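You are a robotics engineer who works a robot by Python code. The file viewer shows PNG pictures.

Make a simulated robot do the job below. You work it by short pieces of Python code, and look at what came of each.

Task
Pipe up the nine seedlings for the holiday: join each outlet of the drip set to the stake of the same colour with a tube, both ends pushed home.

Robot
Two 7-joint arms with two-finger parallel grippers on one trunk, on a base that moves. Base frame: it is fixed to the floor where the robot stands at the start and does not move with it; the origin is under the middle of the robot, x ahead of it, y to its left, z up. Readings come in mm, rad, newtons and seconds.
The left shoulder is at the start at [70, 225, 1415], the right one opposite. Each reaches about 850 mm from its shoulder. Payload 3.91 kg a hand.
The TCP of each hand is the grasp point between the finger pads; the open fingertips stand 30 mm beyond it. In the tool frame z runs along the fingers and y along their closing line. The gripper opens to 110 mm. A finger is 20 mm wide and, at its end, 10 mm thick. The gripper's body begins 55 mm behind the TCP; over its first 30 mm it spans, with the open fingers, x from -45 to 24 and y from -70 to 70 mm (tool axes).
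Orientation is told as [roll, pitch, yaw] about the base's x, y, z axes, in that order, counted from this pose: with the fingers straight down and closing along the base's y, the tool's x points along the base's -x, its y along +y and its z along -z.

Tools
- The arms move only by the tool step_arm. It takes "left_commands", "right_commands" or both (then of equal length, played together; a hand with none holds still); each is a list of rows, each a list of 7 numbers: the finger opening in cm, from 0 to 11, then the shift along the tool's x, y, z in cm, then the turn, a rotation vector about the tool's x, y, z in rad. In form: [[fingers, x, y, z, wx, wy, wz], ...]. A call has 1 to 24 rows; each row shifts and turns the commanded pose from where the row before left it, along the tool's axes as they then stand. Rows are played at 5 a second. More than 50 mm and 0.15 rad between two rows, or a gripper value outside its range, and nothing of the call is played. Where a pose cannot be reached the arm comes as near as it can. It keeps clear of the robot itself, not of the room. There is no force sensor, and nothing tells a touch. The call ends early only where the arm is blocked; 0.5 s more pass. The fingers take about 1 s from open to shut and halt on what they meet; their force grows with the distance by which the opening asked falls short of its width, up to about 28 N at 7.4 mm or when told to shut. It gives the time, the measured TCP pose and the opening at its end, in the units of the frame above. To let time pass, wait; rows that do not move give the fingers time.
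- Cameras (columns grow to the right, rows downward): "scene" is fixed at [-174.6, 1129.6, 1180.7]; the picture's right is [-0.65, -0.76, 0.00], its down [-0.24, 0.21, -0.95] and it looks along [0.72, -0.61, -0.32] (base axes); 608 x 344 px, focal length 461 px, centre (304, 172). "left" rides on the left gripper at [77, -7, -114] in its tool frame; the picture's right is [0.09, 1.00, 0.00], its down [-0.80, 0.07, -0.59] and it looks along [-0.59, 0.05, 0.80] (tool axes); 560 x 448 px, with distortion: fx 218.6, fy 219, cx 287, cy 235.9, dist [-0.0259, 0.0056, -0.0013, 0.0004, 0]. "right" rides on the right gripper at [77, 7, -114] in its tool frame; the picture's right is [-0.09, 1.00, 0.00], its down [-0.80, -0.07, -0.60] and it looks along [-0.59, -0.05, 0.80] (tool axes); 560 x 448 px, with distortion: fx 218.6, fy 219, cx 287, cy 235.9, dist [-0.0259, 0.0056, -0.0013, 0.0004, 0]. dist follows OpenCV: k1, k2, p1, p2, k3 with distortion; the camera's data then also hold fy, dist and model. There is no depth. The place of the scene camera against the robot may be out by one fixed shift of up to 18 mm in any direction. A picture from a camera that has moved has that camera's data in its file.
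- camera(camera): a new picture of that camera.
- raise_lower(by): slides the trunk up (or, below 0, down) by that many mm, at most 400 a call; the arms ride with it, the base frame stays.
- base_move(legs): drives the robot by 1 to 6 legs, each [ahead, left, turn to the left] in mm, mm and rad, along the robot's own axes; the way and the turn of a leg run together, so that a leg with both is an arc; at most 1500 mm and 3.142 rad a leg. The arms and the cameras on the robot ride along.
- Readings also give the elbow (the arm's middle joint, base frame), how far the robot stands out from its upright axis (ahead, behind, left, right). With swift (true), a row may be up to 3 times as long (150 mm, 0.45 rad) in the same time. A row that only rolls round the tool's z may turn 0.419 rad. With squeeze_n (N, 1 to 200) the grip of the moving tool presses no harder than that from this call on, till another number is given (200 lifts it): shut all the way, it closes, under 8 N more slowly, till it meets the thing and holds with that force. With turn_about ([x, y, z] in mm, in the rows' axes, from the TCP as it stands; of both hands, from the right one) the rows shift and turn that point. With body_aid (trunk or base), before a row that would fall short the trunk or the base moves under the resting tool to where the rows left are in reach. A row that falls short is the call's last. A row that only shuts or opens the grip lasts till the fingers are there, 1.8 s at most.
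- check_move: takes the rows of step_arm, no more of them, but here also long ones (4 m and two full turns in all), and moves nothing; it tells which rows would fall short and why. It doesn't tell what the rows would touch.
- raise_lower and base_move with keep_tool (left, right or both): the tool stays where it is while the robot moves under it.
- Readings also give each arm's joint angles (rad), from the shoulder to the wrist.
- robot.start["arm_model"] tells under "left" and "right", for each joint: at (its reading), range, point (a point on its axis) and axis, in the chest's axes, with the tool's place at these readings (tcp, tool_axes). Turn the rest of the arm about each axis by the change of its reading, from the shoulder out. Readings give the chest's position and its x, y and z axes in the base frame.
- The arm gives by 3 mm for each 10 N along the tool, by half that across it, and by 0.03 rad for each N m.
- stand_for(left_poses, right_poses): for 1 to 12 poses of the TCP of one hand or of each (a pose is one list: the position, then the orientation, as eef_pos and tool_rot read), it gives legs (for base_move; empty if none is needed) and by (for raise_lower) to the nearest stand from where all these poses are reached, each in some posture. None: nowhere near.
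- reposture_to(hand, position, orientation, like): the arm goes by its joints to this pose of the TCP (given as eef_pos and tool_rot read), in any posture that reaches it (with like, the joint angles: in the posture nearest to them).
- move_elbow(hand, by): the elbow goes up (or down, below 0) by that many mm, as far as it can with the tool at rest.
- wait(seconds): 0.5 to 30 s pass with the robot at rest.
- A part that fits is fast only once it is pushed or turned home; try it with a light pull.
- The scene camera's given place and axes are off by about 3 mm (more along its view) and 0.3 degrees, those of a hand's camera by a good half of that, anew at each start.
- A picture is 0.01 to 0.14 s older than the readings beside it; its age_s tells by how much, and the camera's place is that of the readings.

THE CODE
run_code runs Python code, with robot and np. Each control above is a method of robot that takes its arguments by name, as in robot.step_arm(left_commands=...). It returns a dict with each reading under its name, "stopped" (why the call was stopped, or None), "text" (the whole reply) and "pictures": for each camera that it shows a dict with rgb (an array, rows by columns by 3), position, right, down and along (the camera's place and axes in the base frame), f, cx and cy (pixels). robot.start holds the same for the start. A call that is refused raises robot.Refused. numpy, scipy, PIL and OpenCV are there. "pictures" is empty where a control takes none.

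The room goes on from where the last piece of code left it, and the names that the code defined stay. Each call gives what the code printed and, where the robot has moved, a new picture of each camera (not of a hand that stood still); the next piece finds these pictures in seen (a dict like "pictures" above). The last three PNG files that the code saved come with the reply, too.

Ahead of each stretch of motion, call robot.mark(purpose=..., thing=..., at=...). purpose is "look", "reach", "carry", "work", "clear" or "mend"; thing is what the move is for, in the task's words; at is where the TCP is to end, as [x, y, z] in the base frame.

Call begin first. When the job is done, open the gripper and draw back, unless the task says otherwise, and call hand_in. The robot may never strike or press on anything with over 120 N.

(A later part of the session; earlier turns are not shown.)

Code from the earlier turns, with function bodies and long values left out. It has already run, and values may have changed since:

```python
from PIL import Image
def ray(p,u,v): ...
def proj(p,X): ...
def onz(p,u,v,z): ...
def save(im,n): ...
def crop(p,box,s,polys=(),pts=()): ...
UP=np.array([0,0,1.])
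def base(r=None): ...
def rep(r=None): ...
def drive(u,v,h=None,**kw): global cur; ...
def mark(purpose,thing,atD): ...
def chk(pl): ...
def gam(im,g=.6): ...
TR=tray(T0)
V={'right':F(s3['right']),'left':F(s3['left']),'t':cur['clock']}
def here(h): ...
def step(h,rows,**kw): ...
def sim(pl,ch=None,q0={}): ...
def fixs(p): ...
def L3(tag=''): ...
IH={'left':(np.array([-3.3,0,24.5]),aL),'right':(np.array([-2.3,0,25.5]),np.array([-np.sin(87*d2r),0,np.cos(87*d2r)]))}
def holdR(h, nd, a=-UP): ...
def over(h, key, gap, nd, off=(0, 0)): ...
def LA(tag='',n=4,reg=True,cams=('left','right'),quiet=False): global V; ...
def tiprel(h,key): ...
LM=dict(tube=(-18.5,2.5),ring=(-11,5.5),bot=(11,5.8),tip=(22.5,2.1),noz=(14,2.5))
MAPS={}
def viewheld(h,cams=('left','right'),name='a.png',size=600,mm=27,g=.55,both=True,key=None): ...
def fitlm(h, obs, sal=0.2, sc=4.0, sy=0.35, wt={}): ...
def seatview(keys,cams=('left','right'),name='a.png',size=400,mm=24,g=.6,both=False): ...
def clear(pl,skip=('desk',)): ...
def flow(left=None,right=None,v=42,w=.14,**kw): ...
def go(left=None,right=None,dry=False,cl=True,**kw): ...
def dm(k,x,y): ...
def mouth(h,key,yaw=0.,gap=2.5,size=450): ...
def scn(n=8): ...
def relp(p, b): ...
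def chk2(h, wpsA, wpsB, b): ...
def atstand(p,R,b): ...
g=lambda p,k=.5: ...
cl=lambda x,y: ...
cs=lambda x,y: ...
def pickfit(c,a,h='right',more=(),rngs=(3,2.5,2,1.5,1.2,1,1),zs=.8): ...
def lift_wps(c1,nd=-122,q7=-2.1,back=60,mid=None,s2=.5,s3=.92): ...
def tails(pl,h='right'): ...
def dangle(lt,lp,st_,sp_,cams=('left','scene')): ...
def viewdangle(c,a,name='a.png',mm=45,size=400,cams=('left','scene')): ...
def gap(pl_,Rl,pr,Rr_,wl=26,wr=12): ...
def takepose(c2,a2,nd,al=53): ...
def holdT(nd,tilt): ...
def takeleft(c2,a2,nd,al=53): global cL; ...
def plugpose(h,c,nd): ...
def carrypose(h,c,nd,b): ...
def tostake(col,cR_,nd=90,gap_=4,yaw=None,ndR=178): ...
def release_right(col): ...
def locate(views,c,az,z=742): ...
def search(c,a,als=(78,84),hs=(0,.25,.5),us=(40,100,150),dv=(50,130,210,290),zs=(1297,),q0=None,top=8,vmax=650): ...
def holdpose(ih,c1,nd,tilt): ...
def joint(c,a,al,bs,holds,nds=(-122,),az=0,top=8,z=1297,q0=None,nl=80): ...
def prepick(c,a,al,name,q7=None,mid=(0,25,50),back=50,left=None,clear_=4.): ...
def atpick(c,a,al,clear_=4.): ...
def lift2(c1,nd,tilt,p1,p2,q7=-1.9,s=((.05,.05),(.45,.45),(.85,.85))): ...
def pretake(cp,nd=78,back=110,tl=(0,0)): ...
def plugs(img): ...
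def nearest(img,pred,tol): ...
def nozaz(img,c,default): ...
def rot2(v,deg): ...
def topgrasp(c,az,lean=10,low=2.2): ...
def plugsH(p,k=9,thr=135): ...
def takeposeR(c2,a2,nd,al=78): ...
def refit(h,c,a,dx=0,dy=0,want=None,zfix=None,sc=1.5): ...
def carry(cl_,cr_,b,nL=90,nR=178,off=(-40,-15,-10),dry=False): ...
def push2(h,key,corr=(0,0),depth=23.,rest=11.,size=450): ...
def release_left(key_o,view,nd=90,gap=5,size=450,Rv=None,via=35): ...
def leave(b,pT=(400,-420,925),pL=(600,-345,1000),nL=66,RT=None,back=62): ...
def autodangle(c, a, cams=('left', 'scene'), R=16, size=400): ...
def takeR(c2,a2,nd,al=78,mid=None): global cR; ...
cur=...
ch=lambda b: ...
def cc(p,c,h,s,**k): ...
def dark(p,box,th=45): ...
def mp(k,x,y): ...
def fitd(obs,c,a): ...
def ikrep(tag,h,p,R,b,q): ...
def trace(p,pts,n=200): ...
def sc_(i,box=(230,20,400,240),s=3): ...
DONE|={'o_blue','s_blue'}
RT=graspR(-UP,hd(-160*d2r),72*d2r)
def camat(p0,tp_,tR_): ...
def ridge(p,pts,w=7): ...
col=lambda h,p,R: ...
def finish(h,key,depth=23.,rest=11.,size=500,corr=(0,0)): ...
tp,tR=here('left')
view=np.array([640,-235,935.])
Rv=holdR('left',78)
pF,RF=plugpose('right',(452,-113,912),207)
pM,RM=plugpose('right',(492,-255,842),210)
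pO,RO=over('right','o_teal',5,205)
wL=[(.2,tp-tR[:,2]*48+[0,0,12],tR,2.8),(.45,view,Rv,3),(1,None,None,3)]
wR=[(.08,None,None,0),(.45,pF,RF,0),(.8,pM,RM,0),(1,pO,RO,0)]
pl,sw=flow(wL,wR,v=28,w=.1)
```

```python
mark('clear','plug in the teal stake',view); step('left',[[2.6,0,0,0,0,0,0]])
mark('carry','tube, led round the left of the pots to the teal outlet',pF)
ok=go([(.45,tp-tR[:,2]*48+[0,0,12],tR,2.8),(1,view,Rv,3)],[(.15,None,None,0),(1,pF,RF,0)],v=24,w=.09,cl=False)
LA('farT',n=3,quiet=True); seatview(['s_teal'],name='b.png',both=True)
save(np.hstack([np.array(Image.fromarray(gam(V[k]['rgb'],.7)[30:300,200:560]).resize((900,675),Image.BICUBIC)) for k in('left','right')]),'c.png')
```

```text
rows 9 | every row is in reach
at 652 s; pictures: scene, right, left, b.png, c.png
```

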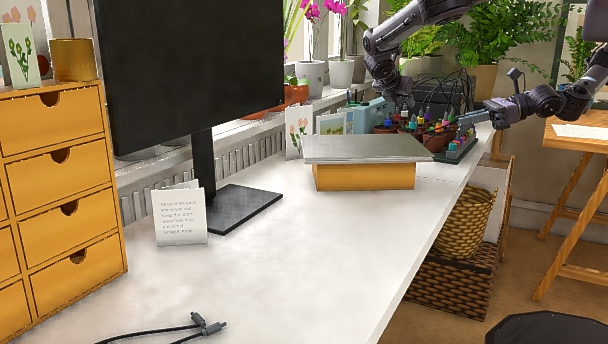

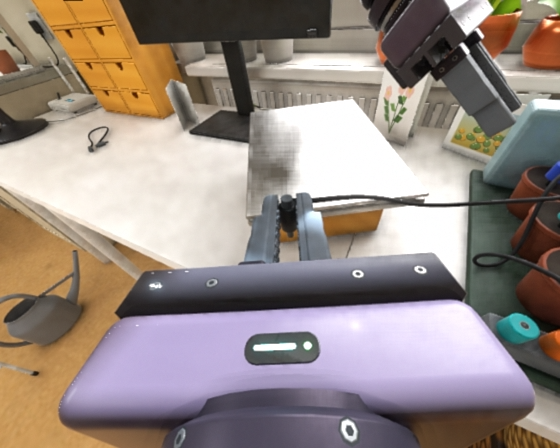

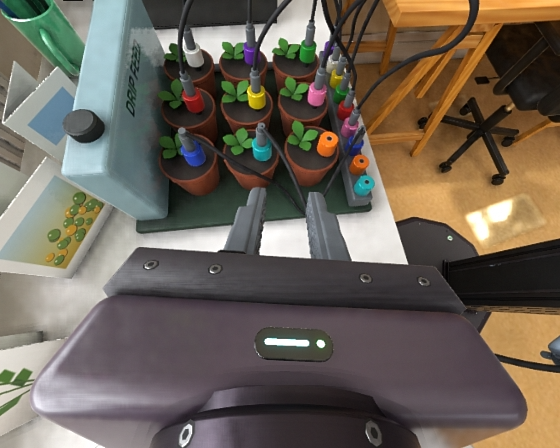

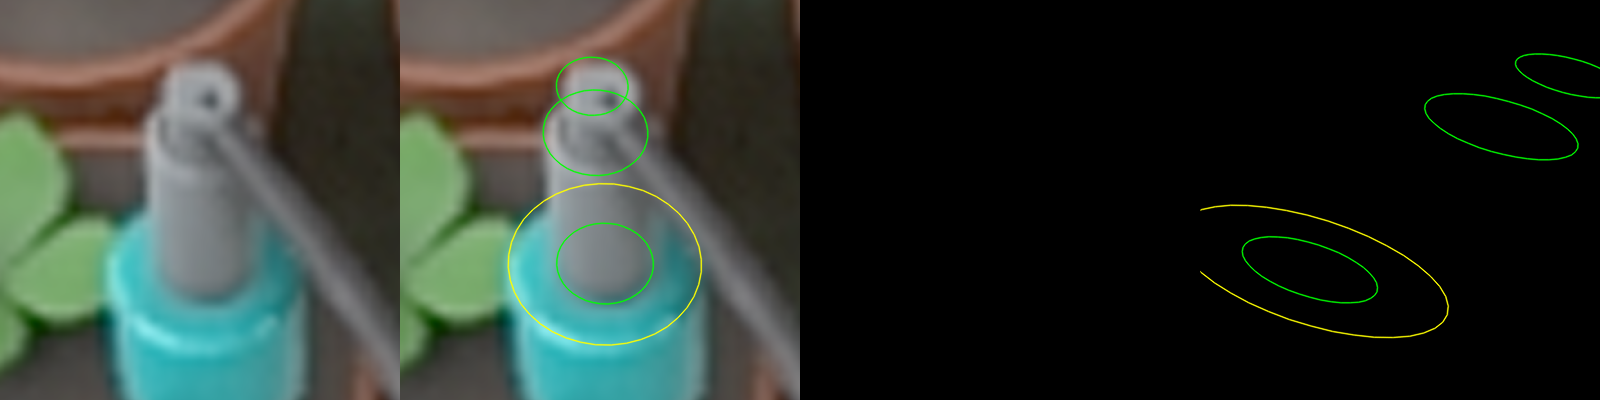

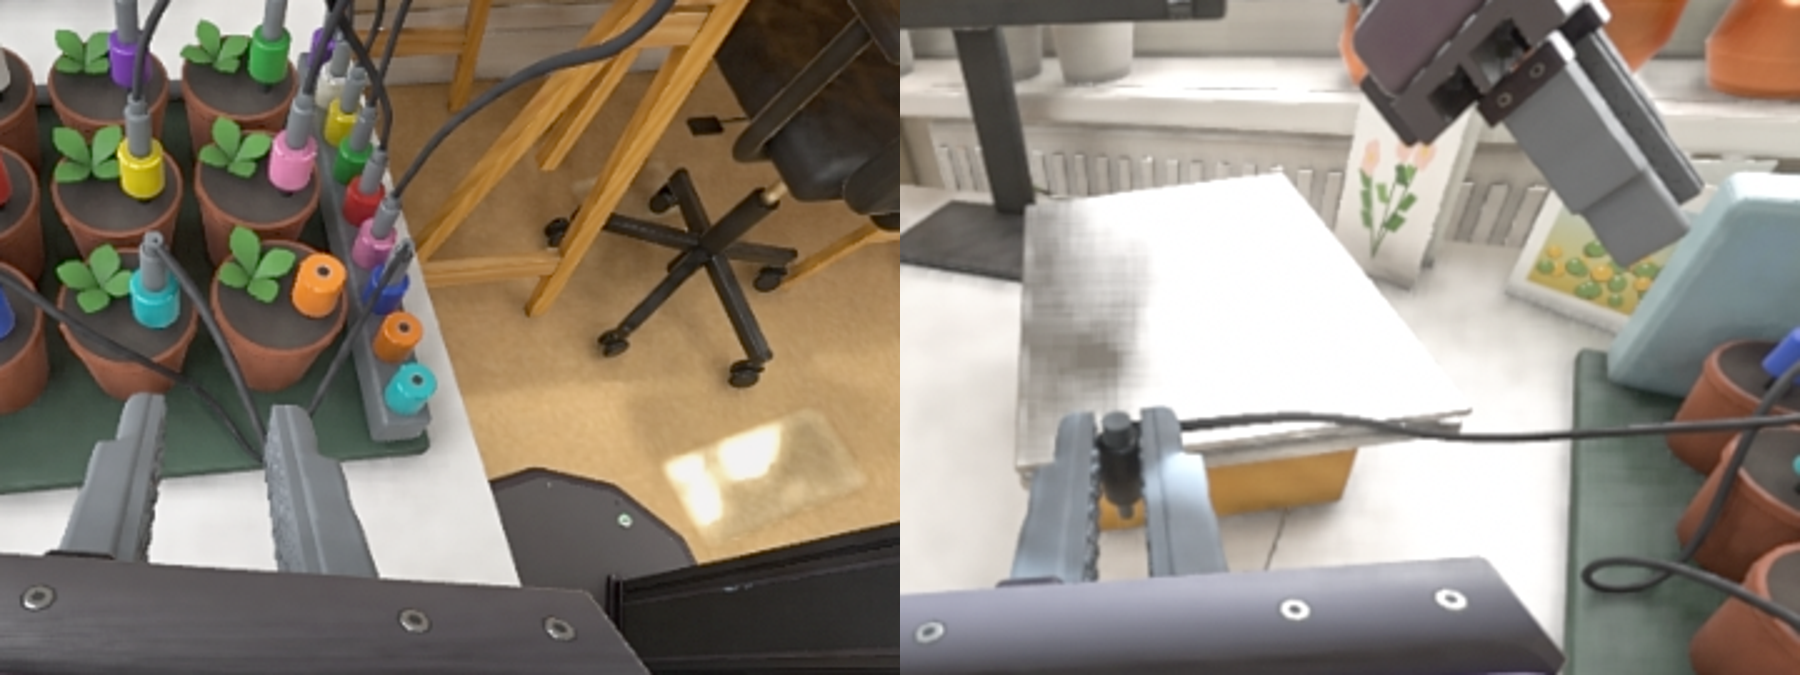

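```python
pO,RO=over('right','o_teal',5,203); pM,RM=plugpose('right',(490,-250,850),209)
mark('carry','tube to the teal outlet',pO)
ok=go(None,[(.55,pM,RM,0),(.88,pO+[-1,8,8],RO,0),(1,pO,RO,0)],v=20,w=.08)
LA('over_o',n=3,quiet=True); tiprel('right','o_teal'); viewheld('right',size=500,key='o_teal')
save(np.hstack([np.array(Image.fromarray(gam(V[k]['rgb'],.7)[30:300,140:500]).resize((900,675),Image.BICUBIC)) for k in('left','right')]),'c.png')
```

```text
right clearance {'pots': '17@14'}
rows 14 | every row is in reach
off right [ 1.1  3.5 -0.1] 0.007
right tip - o_teal [-0.17, 1.98, 5.92] tilt [-0.004, 0.004]
at 655 s; pictures: scene, right, a.png, c.png
```

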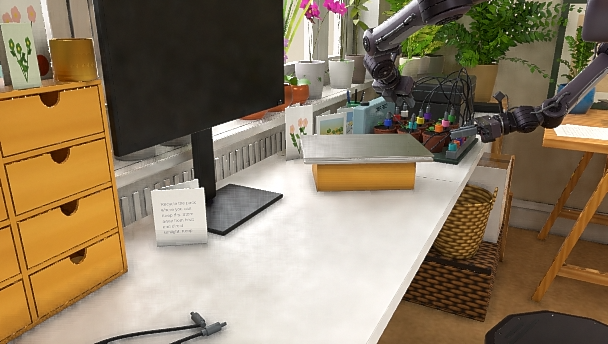

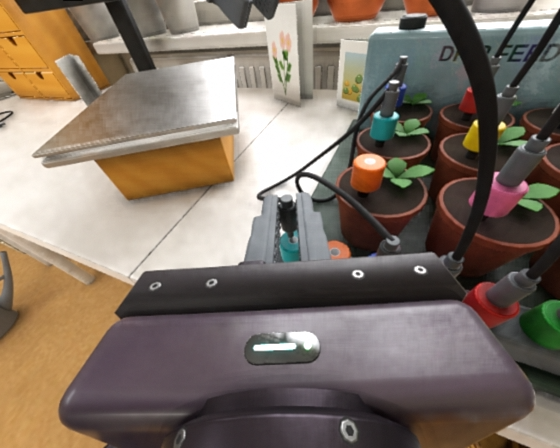

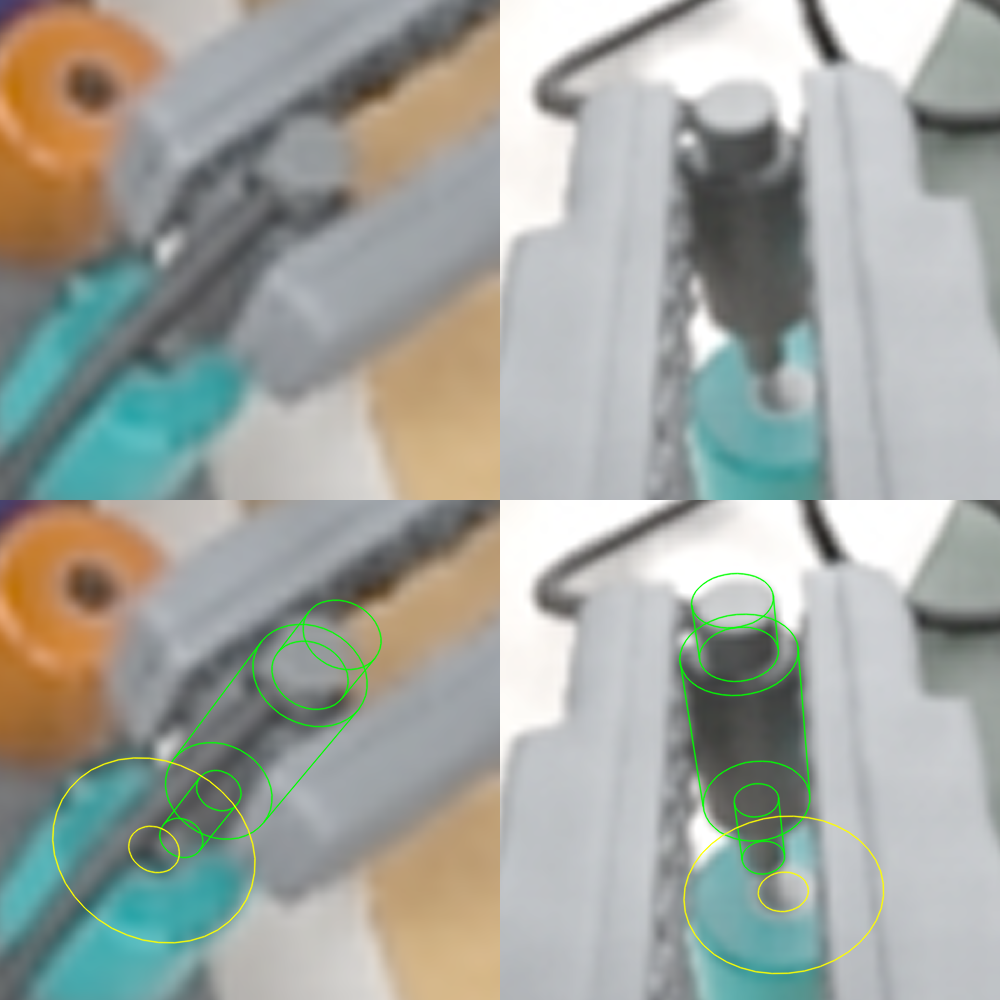

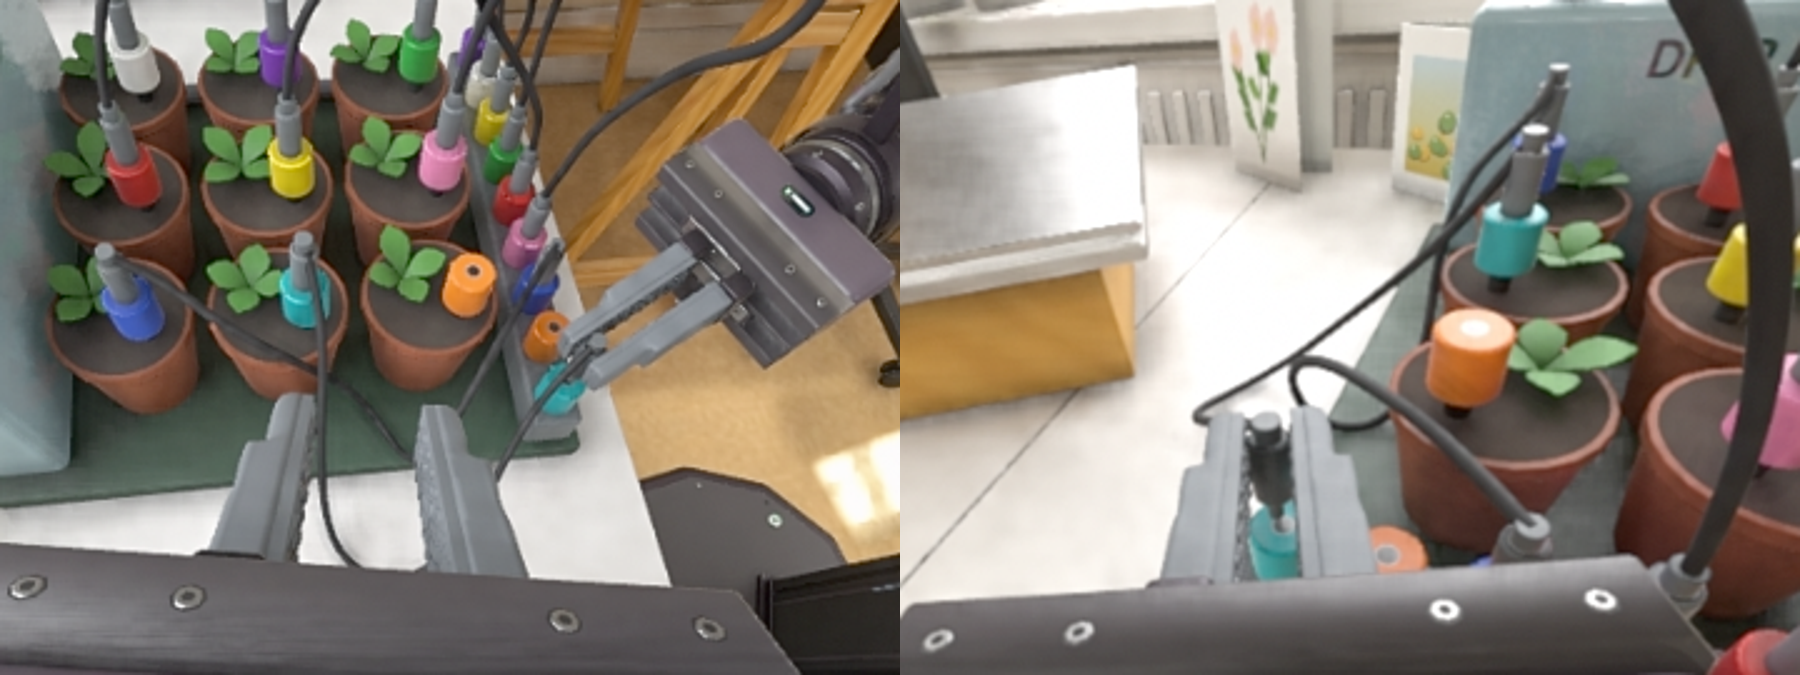

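```python
LM['top']=(-18,0.)
IHr=IH['right']
fitlm('right',{'right':{'top':(235,105),'bot':(255,340),'tip':(265,372)},'left':{'top':(307,155)}},sal=.06)
tiprel('right','o_teal'); viewheld('right',size=600,key='o_teal',mm=30)
seatview(['o_orange','o_blue'],cams=('left',),name='b.png',both=True)
```

```text
right in hand [-7.4 -0.2 25.9] alpha 77.0 ay -0.006 shoulder beyond pad 7.9 res [0.1, -0.1, 0.8, -0.0, -0.1, 0.0, 0.3, 0.3]
right tip - o_teal [1.55, 2.88, 3.29] tilt [-0.017, 0.008]
at 655 s; pictures: a.png, b.png
```

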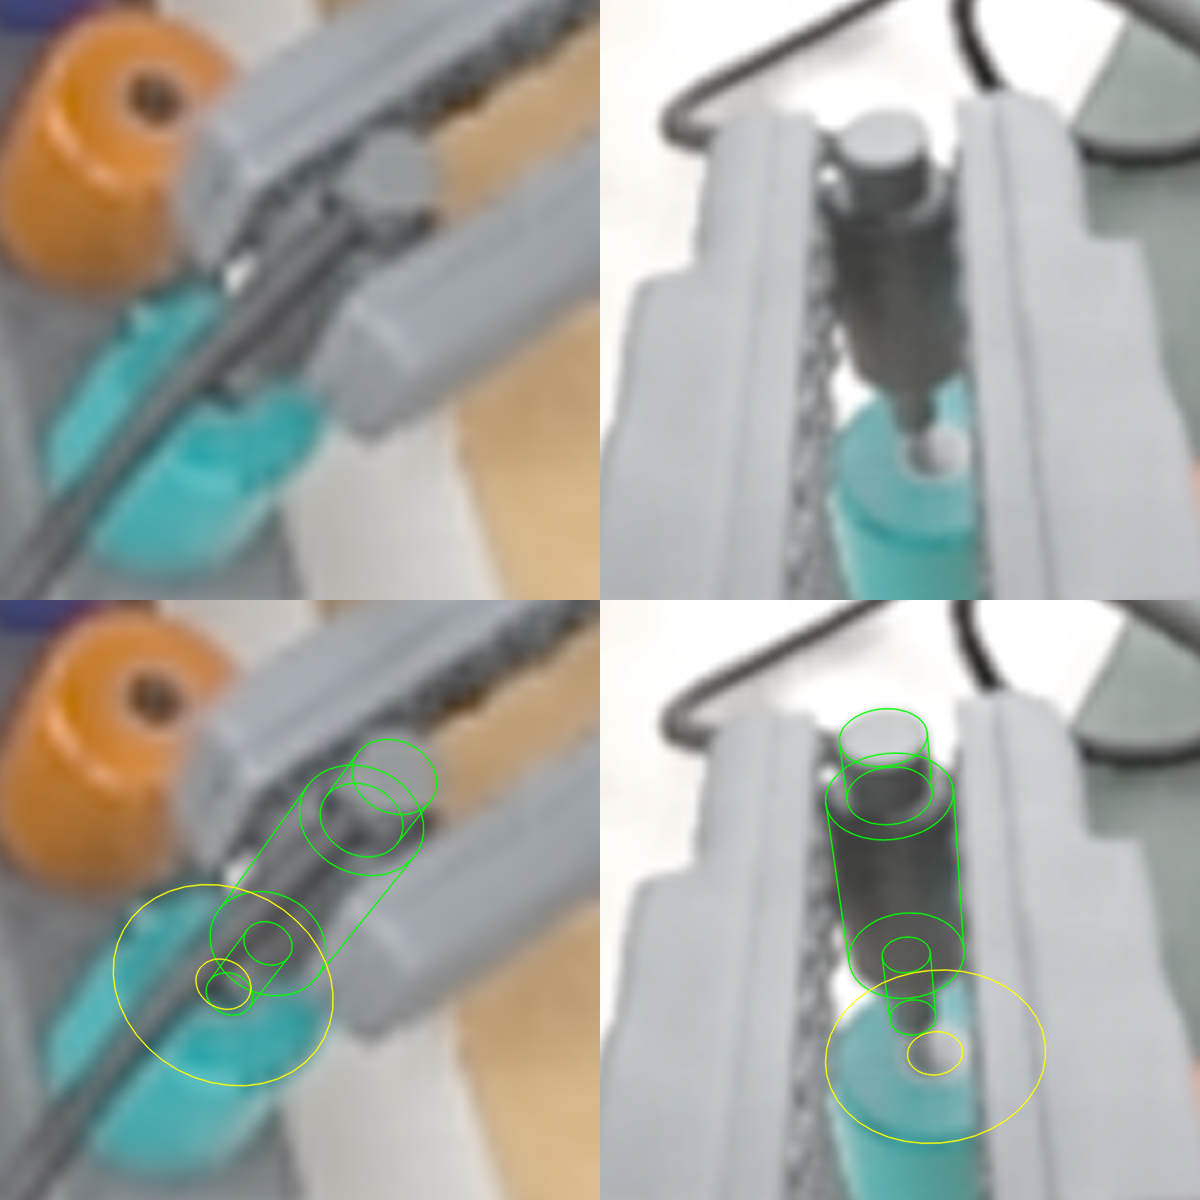

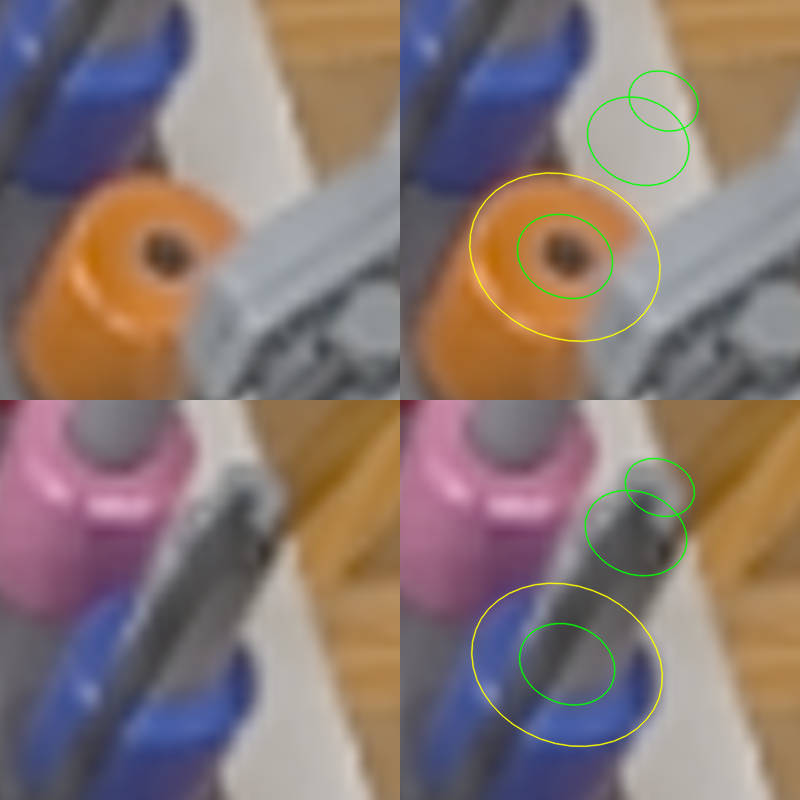

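```python
LM['top']=(-16.4,0.)
def tile(h,k,X): u0,v0,s=MAPS[h,k]; return (proj(V[k],X)-[u0,v0])*s
fitlm('right',{'right':{'top':(283,138),'bot':(305,395),'tip':(312,432)},'left':{'top':(388,177)}},sal=.06)
tiprel('right','o_teal')
t=mouth('right','o_teal',gap=3,size=600)
```

```text
right in hand [-6.2 -0.2 25.2] alpha 79.2 ay -0.010 shoulder beyond pad 6.8 res [0.0, 0.1, 0.4, -0.3, 0.0, 0.1, 0.2, 0.2]
right tip - o_teal [0.35, 2.51, 4.57] tilt [-0.054, -0.003]
right tip - o_teal [-0.42, -0.2, 3.27] tilt [0.001, 0.001]
at 656 s; pictures: scene, right, a.png
```

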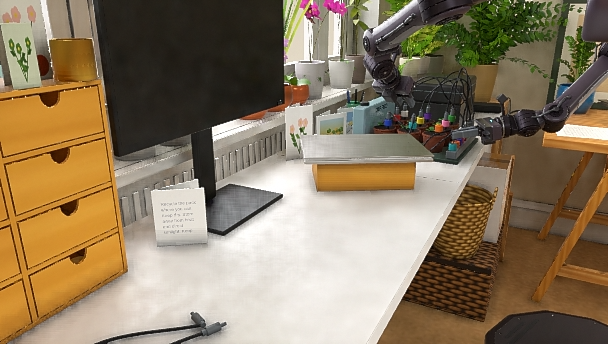

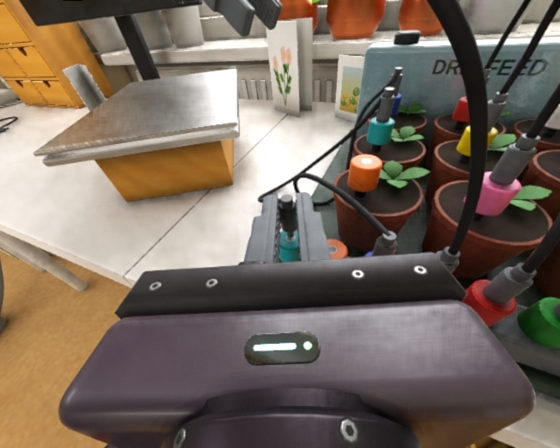

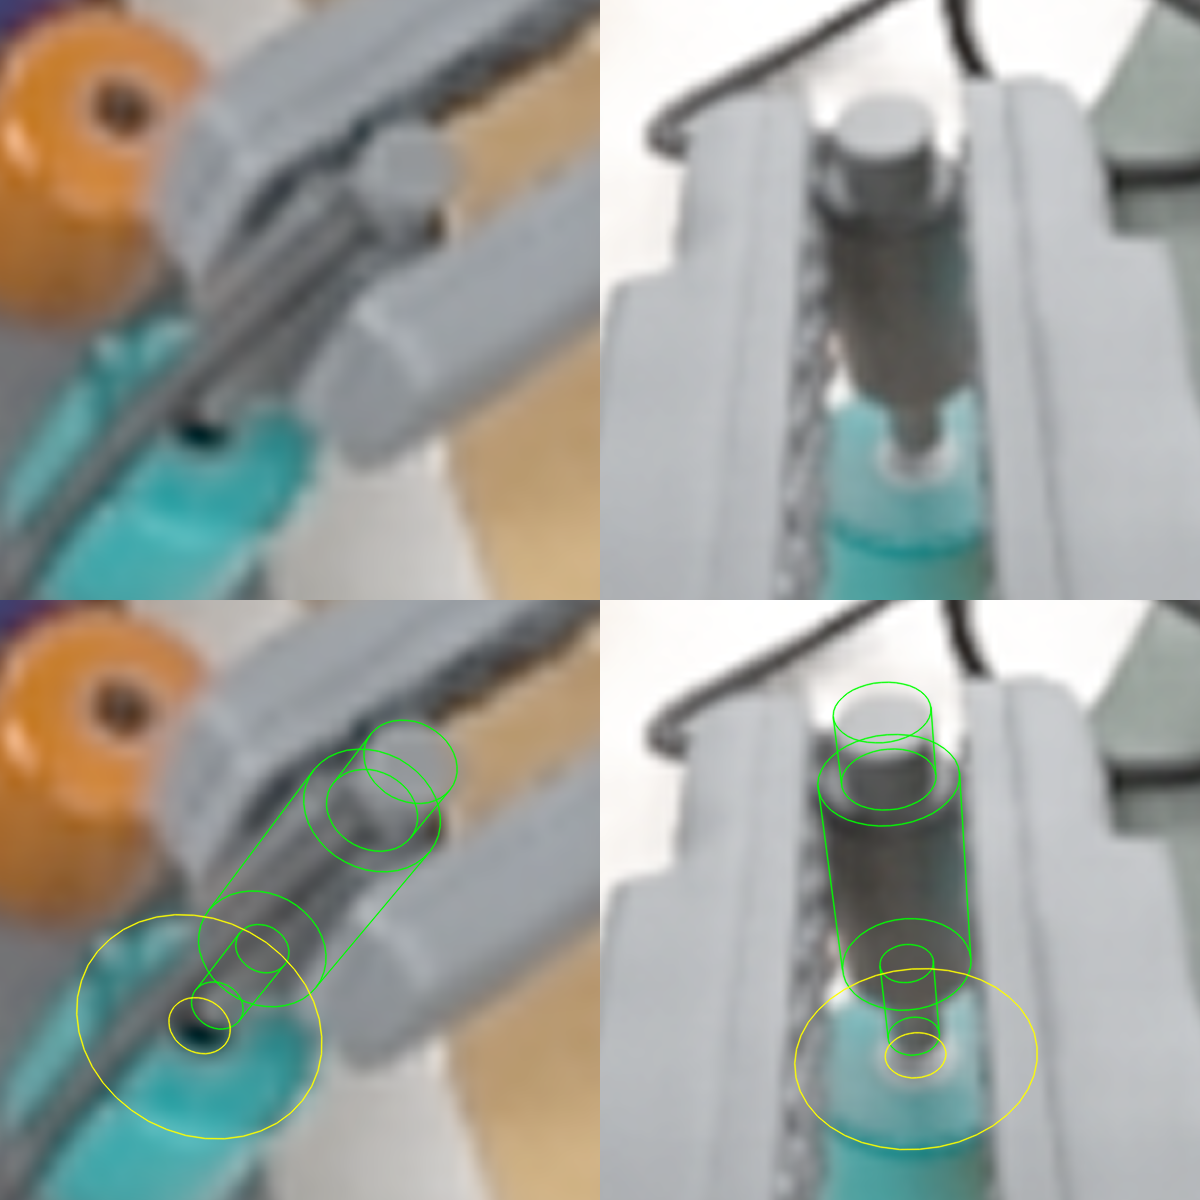

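```python
t=push2('right','o_teal',corr=(0,0),size=500)
```

```text
first depth -3.0
right tip - o_teal [1.22, 0.62, -10.62] tilt [0.008, 0.004]
width 11.8
at 658 s; pictures: scene, right, a.png
```

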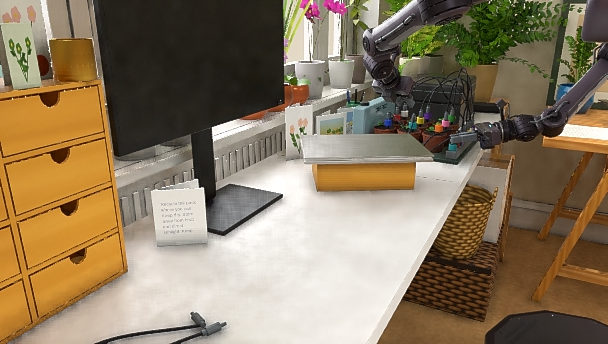

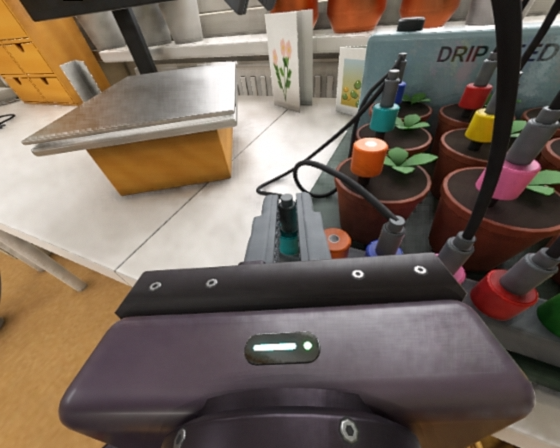

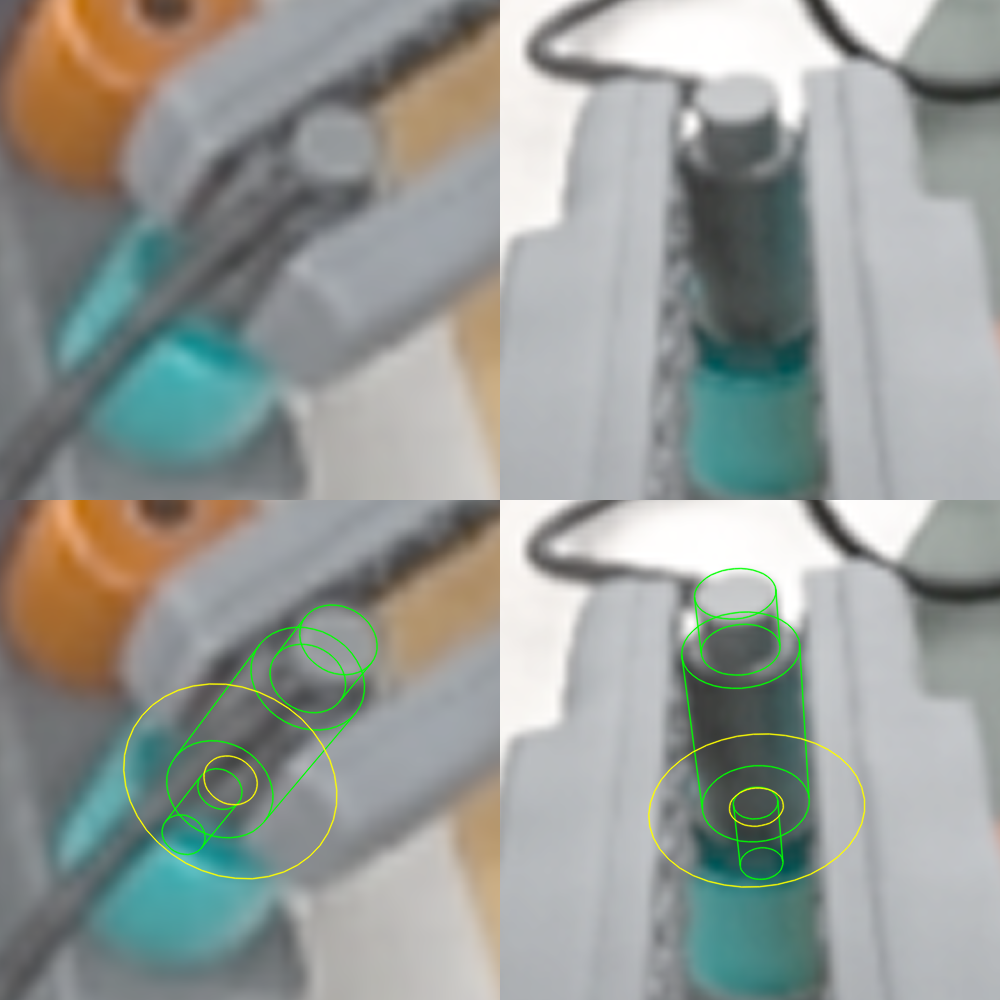

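```python
mark('clear','plug in the teal outlet',here('right')[0])
step('right',[[2.0,0,0,0,0,0,0]])
LA('seat',n=3,quiet=True); seatview(['o_teal','s_teal'],both=True)
S=scn(8); S0=fixs(dict(rgb=robot.start['pictures']['scene']['rgb']))
save(np.hstack([crop(S0,(130,165,260,275),6),crop(S,(130,165,260,275),6)]),'b.png')
save(crop(S,(80,290,250,344),8),'c.png')
```

```text
at 659 s; pictures: scene, right, a.png, b.png, c.png
```

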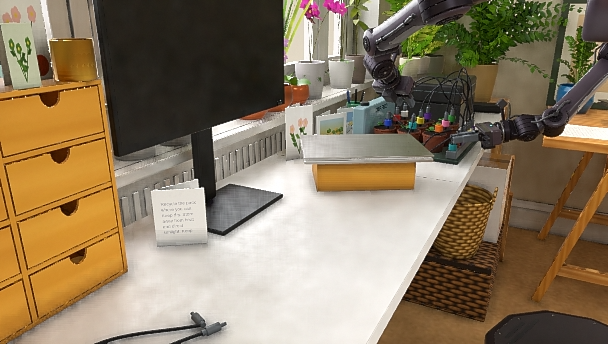

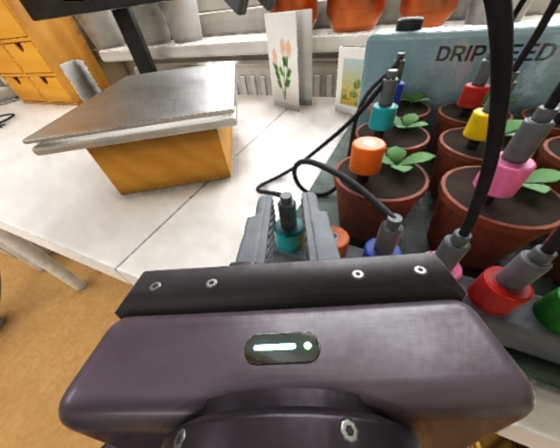

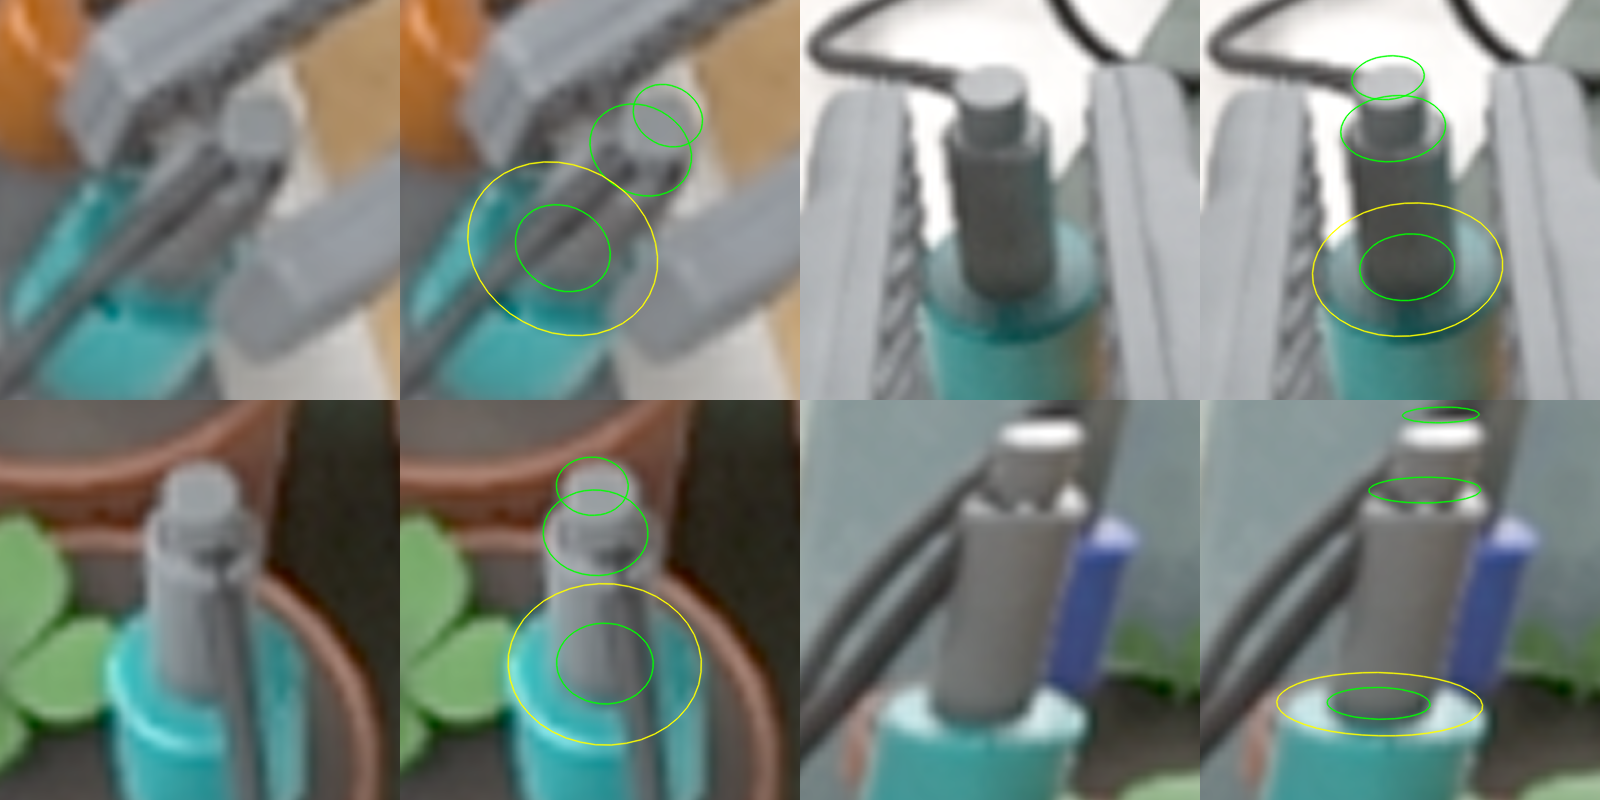

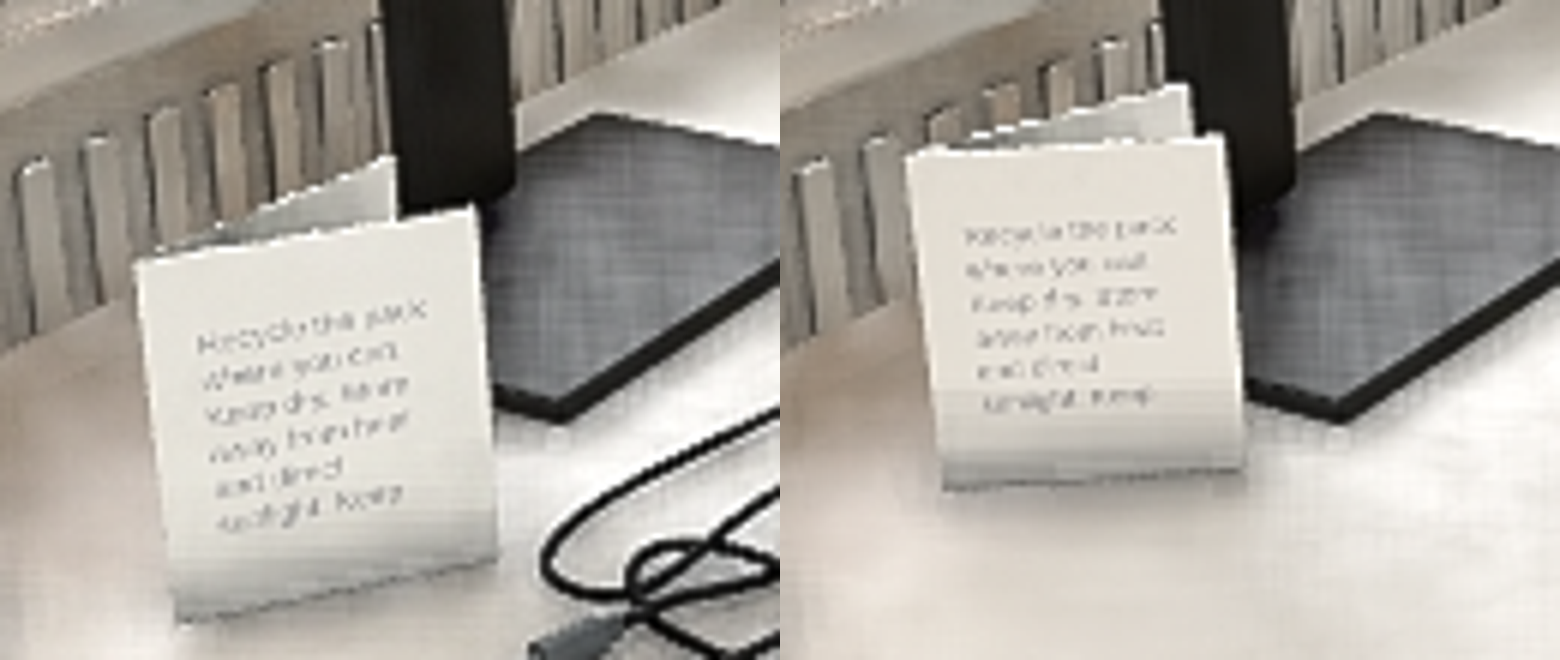

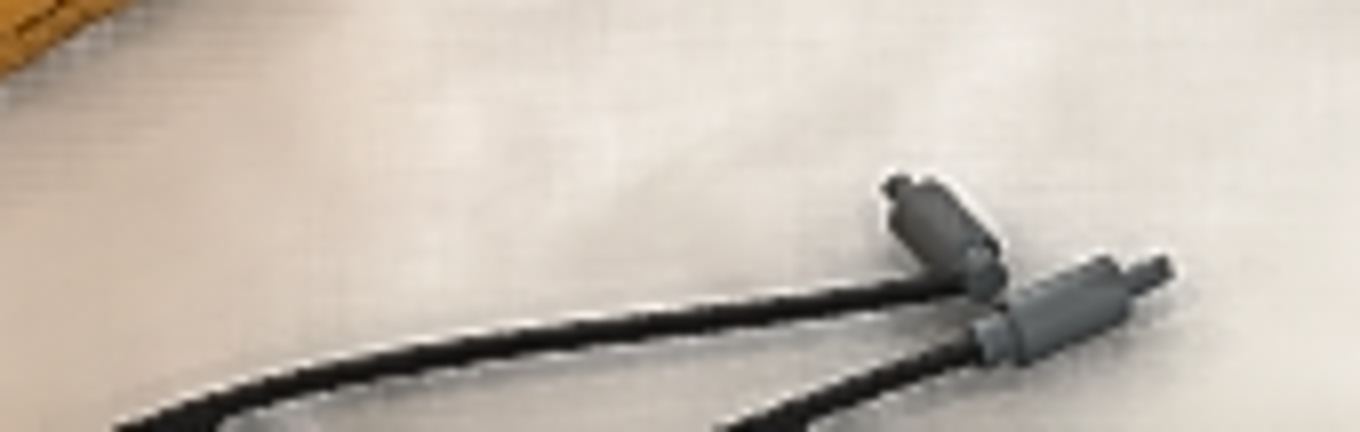

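```python
DONE|={'o_teal','s_teal'}
def card(S_,x0,bl,br,tl,tr_,tb):
    f=lambda q:(130+(q[0]-x0)/6-.42,165+q[1]/6-.42)
    Fb,Ab=onz(S_,*f(bl),735),onz(S_,*f(br),735); zs=[]
    for q,B in((tl,Fb),(tr_,Ab)):
        o,d=ray(S_,*f(q)); t=np.linalg.norm((B-o)[:2])/np.linalg.norm(d[:2]); zs.append((o+d*t)[2])
    Bb=onz(S_,*f(tb),np.mean(zs)); print('fold',Fb,'free edge',Ab,'top',np.round(zs),'back edge',Bb,'az %.1f'%np.degrees(np.arctan2(*(Fb-Ab)[[1,0]])),'w %.0f'%np.linalg.norm(Fb-Ab)); return Fb,Ab,Bb
K0=card(S0,0,(176,622),(497,560),(136,262),(474,205),(394,156)); K1=card(S,780,(945,490),(1245,470),(908,156),(1224,135),(1188,85))
f=lambda x,y:onz(S,80+x/8-.44,290+y/8-.44,741.5)
A_,B_=f(1018,338),f(1122,284); cG=(A_+B_)/2; print('straight',cG,np.linalg.norm(B_-A_),np.degrees(np.arctan2(*(B_-A_)[[1,0]])))
A2,B2=f(968,255),f(915,205); print('kinked',(A2+B2)/2,np.degrees(np.arctan2(*(B2-A2)[[1,0]])),'collar',f(988,280))
cG,aG=locate([S],cG[:2],np.degrees(np.arctan2(*(B_-A_)[[1,0]])))
n_=np.cross(UP,aG); print('kinked collar in plug frame',(f(988,280)-cG)@aG,(f(988,280)-cG)@n_)
```

```text
fold [841.2 581.6 735. ] free edge [778.8 506.  735. ] top [854. 856.] back edge [828.8 482.7 855.1] az 50.5 w 98
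fold [905.6 520.7 735. ] free edge [826.6 462.8 735. ] top [854. 856.] back edge [869.  428.2 855. ] az 36.3 w 98
straight [640.8 677.2 741.5] 22.141587209174638 -108.76700039139433
kinked [677.1 669.7 741.5] -20.78908244732405 collar [659.7 677.3 741.5]
plug [641.6 678.2 741.9] [-0.377 -0.925 -0.046] sd [0.83, 0.96, 0.93] [0.015, 0.023] bias [0.04] n [102] rms 0.49
az -112.2
kinked collar in plug frame -5.948091306563007 17.11865605216667
at 659 s; pictures: none, as the robot has not moved
```

```python
bG=(148,492,0); bu,bv,bh=base()
ok=leave(bG,pT=(bu+285,bv-200,915),pL=(bu+540,bv-5,1000),nL=66,RT=RT)
if ok:
    LA('left_tray',n=3,quiet=True); seatview(['o_teal','s_teal'],both=True)
    save(np.hstack([np.array(Image.fromarray(gam(V[k]['rgb'],.7)[0:300,140:500]).resize((900,750),Image.BICUBIC)) for k in('left','right')]),'c.png')
    mark('mend','card that a tube shoved aside',K1[1]+[0,0,105])
    drive(*bG); rep(); L3('atCard')
    def cardl(K): return [np.array([K[1],K[0],K[0]+[0,0,120],K[1]+[0,0,120],K[1]]),np.array([K[0]+[0,0,120],K[2],K[2]-[0,0,120]])]
    cK=(K1[0]+K1[1])/2+[0,0,60]
    save(np.hstack([cc(V[k],cK,60,7,polys=cardl(K1)+cardl(K0)[:1]) for k in('left','right')]),'b.png')
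```

```text
left clearance {}
right clearance {'pots': '16@0'}
rows 9 | every row is in reach
off left [-2.9 -2.7  0.4] 0.008
off right [2.1 2.3 3.6] 0.01
left [651.8 676.6 999.2] z [-0.03 -0.78 -0.62] w 31.2 q [1.272, 1.077, -1.534, 1.567, -0.902, 0.663, -2.583] el [ 376.7  965.7 1253.4]
right [488.5 405.5 918.5] z [ 0.7   0.64 -0.31] w 25.7 q [0.389, 1.114, -1.735, 2.147, 0.719, -0.098, -2.564] el [ 278.5   -2.9 1160.7]
base [154.57, 483.239, 0.006] chest z 1299.7 stopped None t 666.1
at 666 s; pictures: scene, right, left, a.png, c.png, b.png
```

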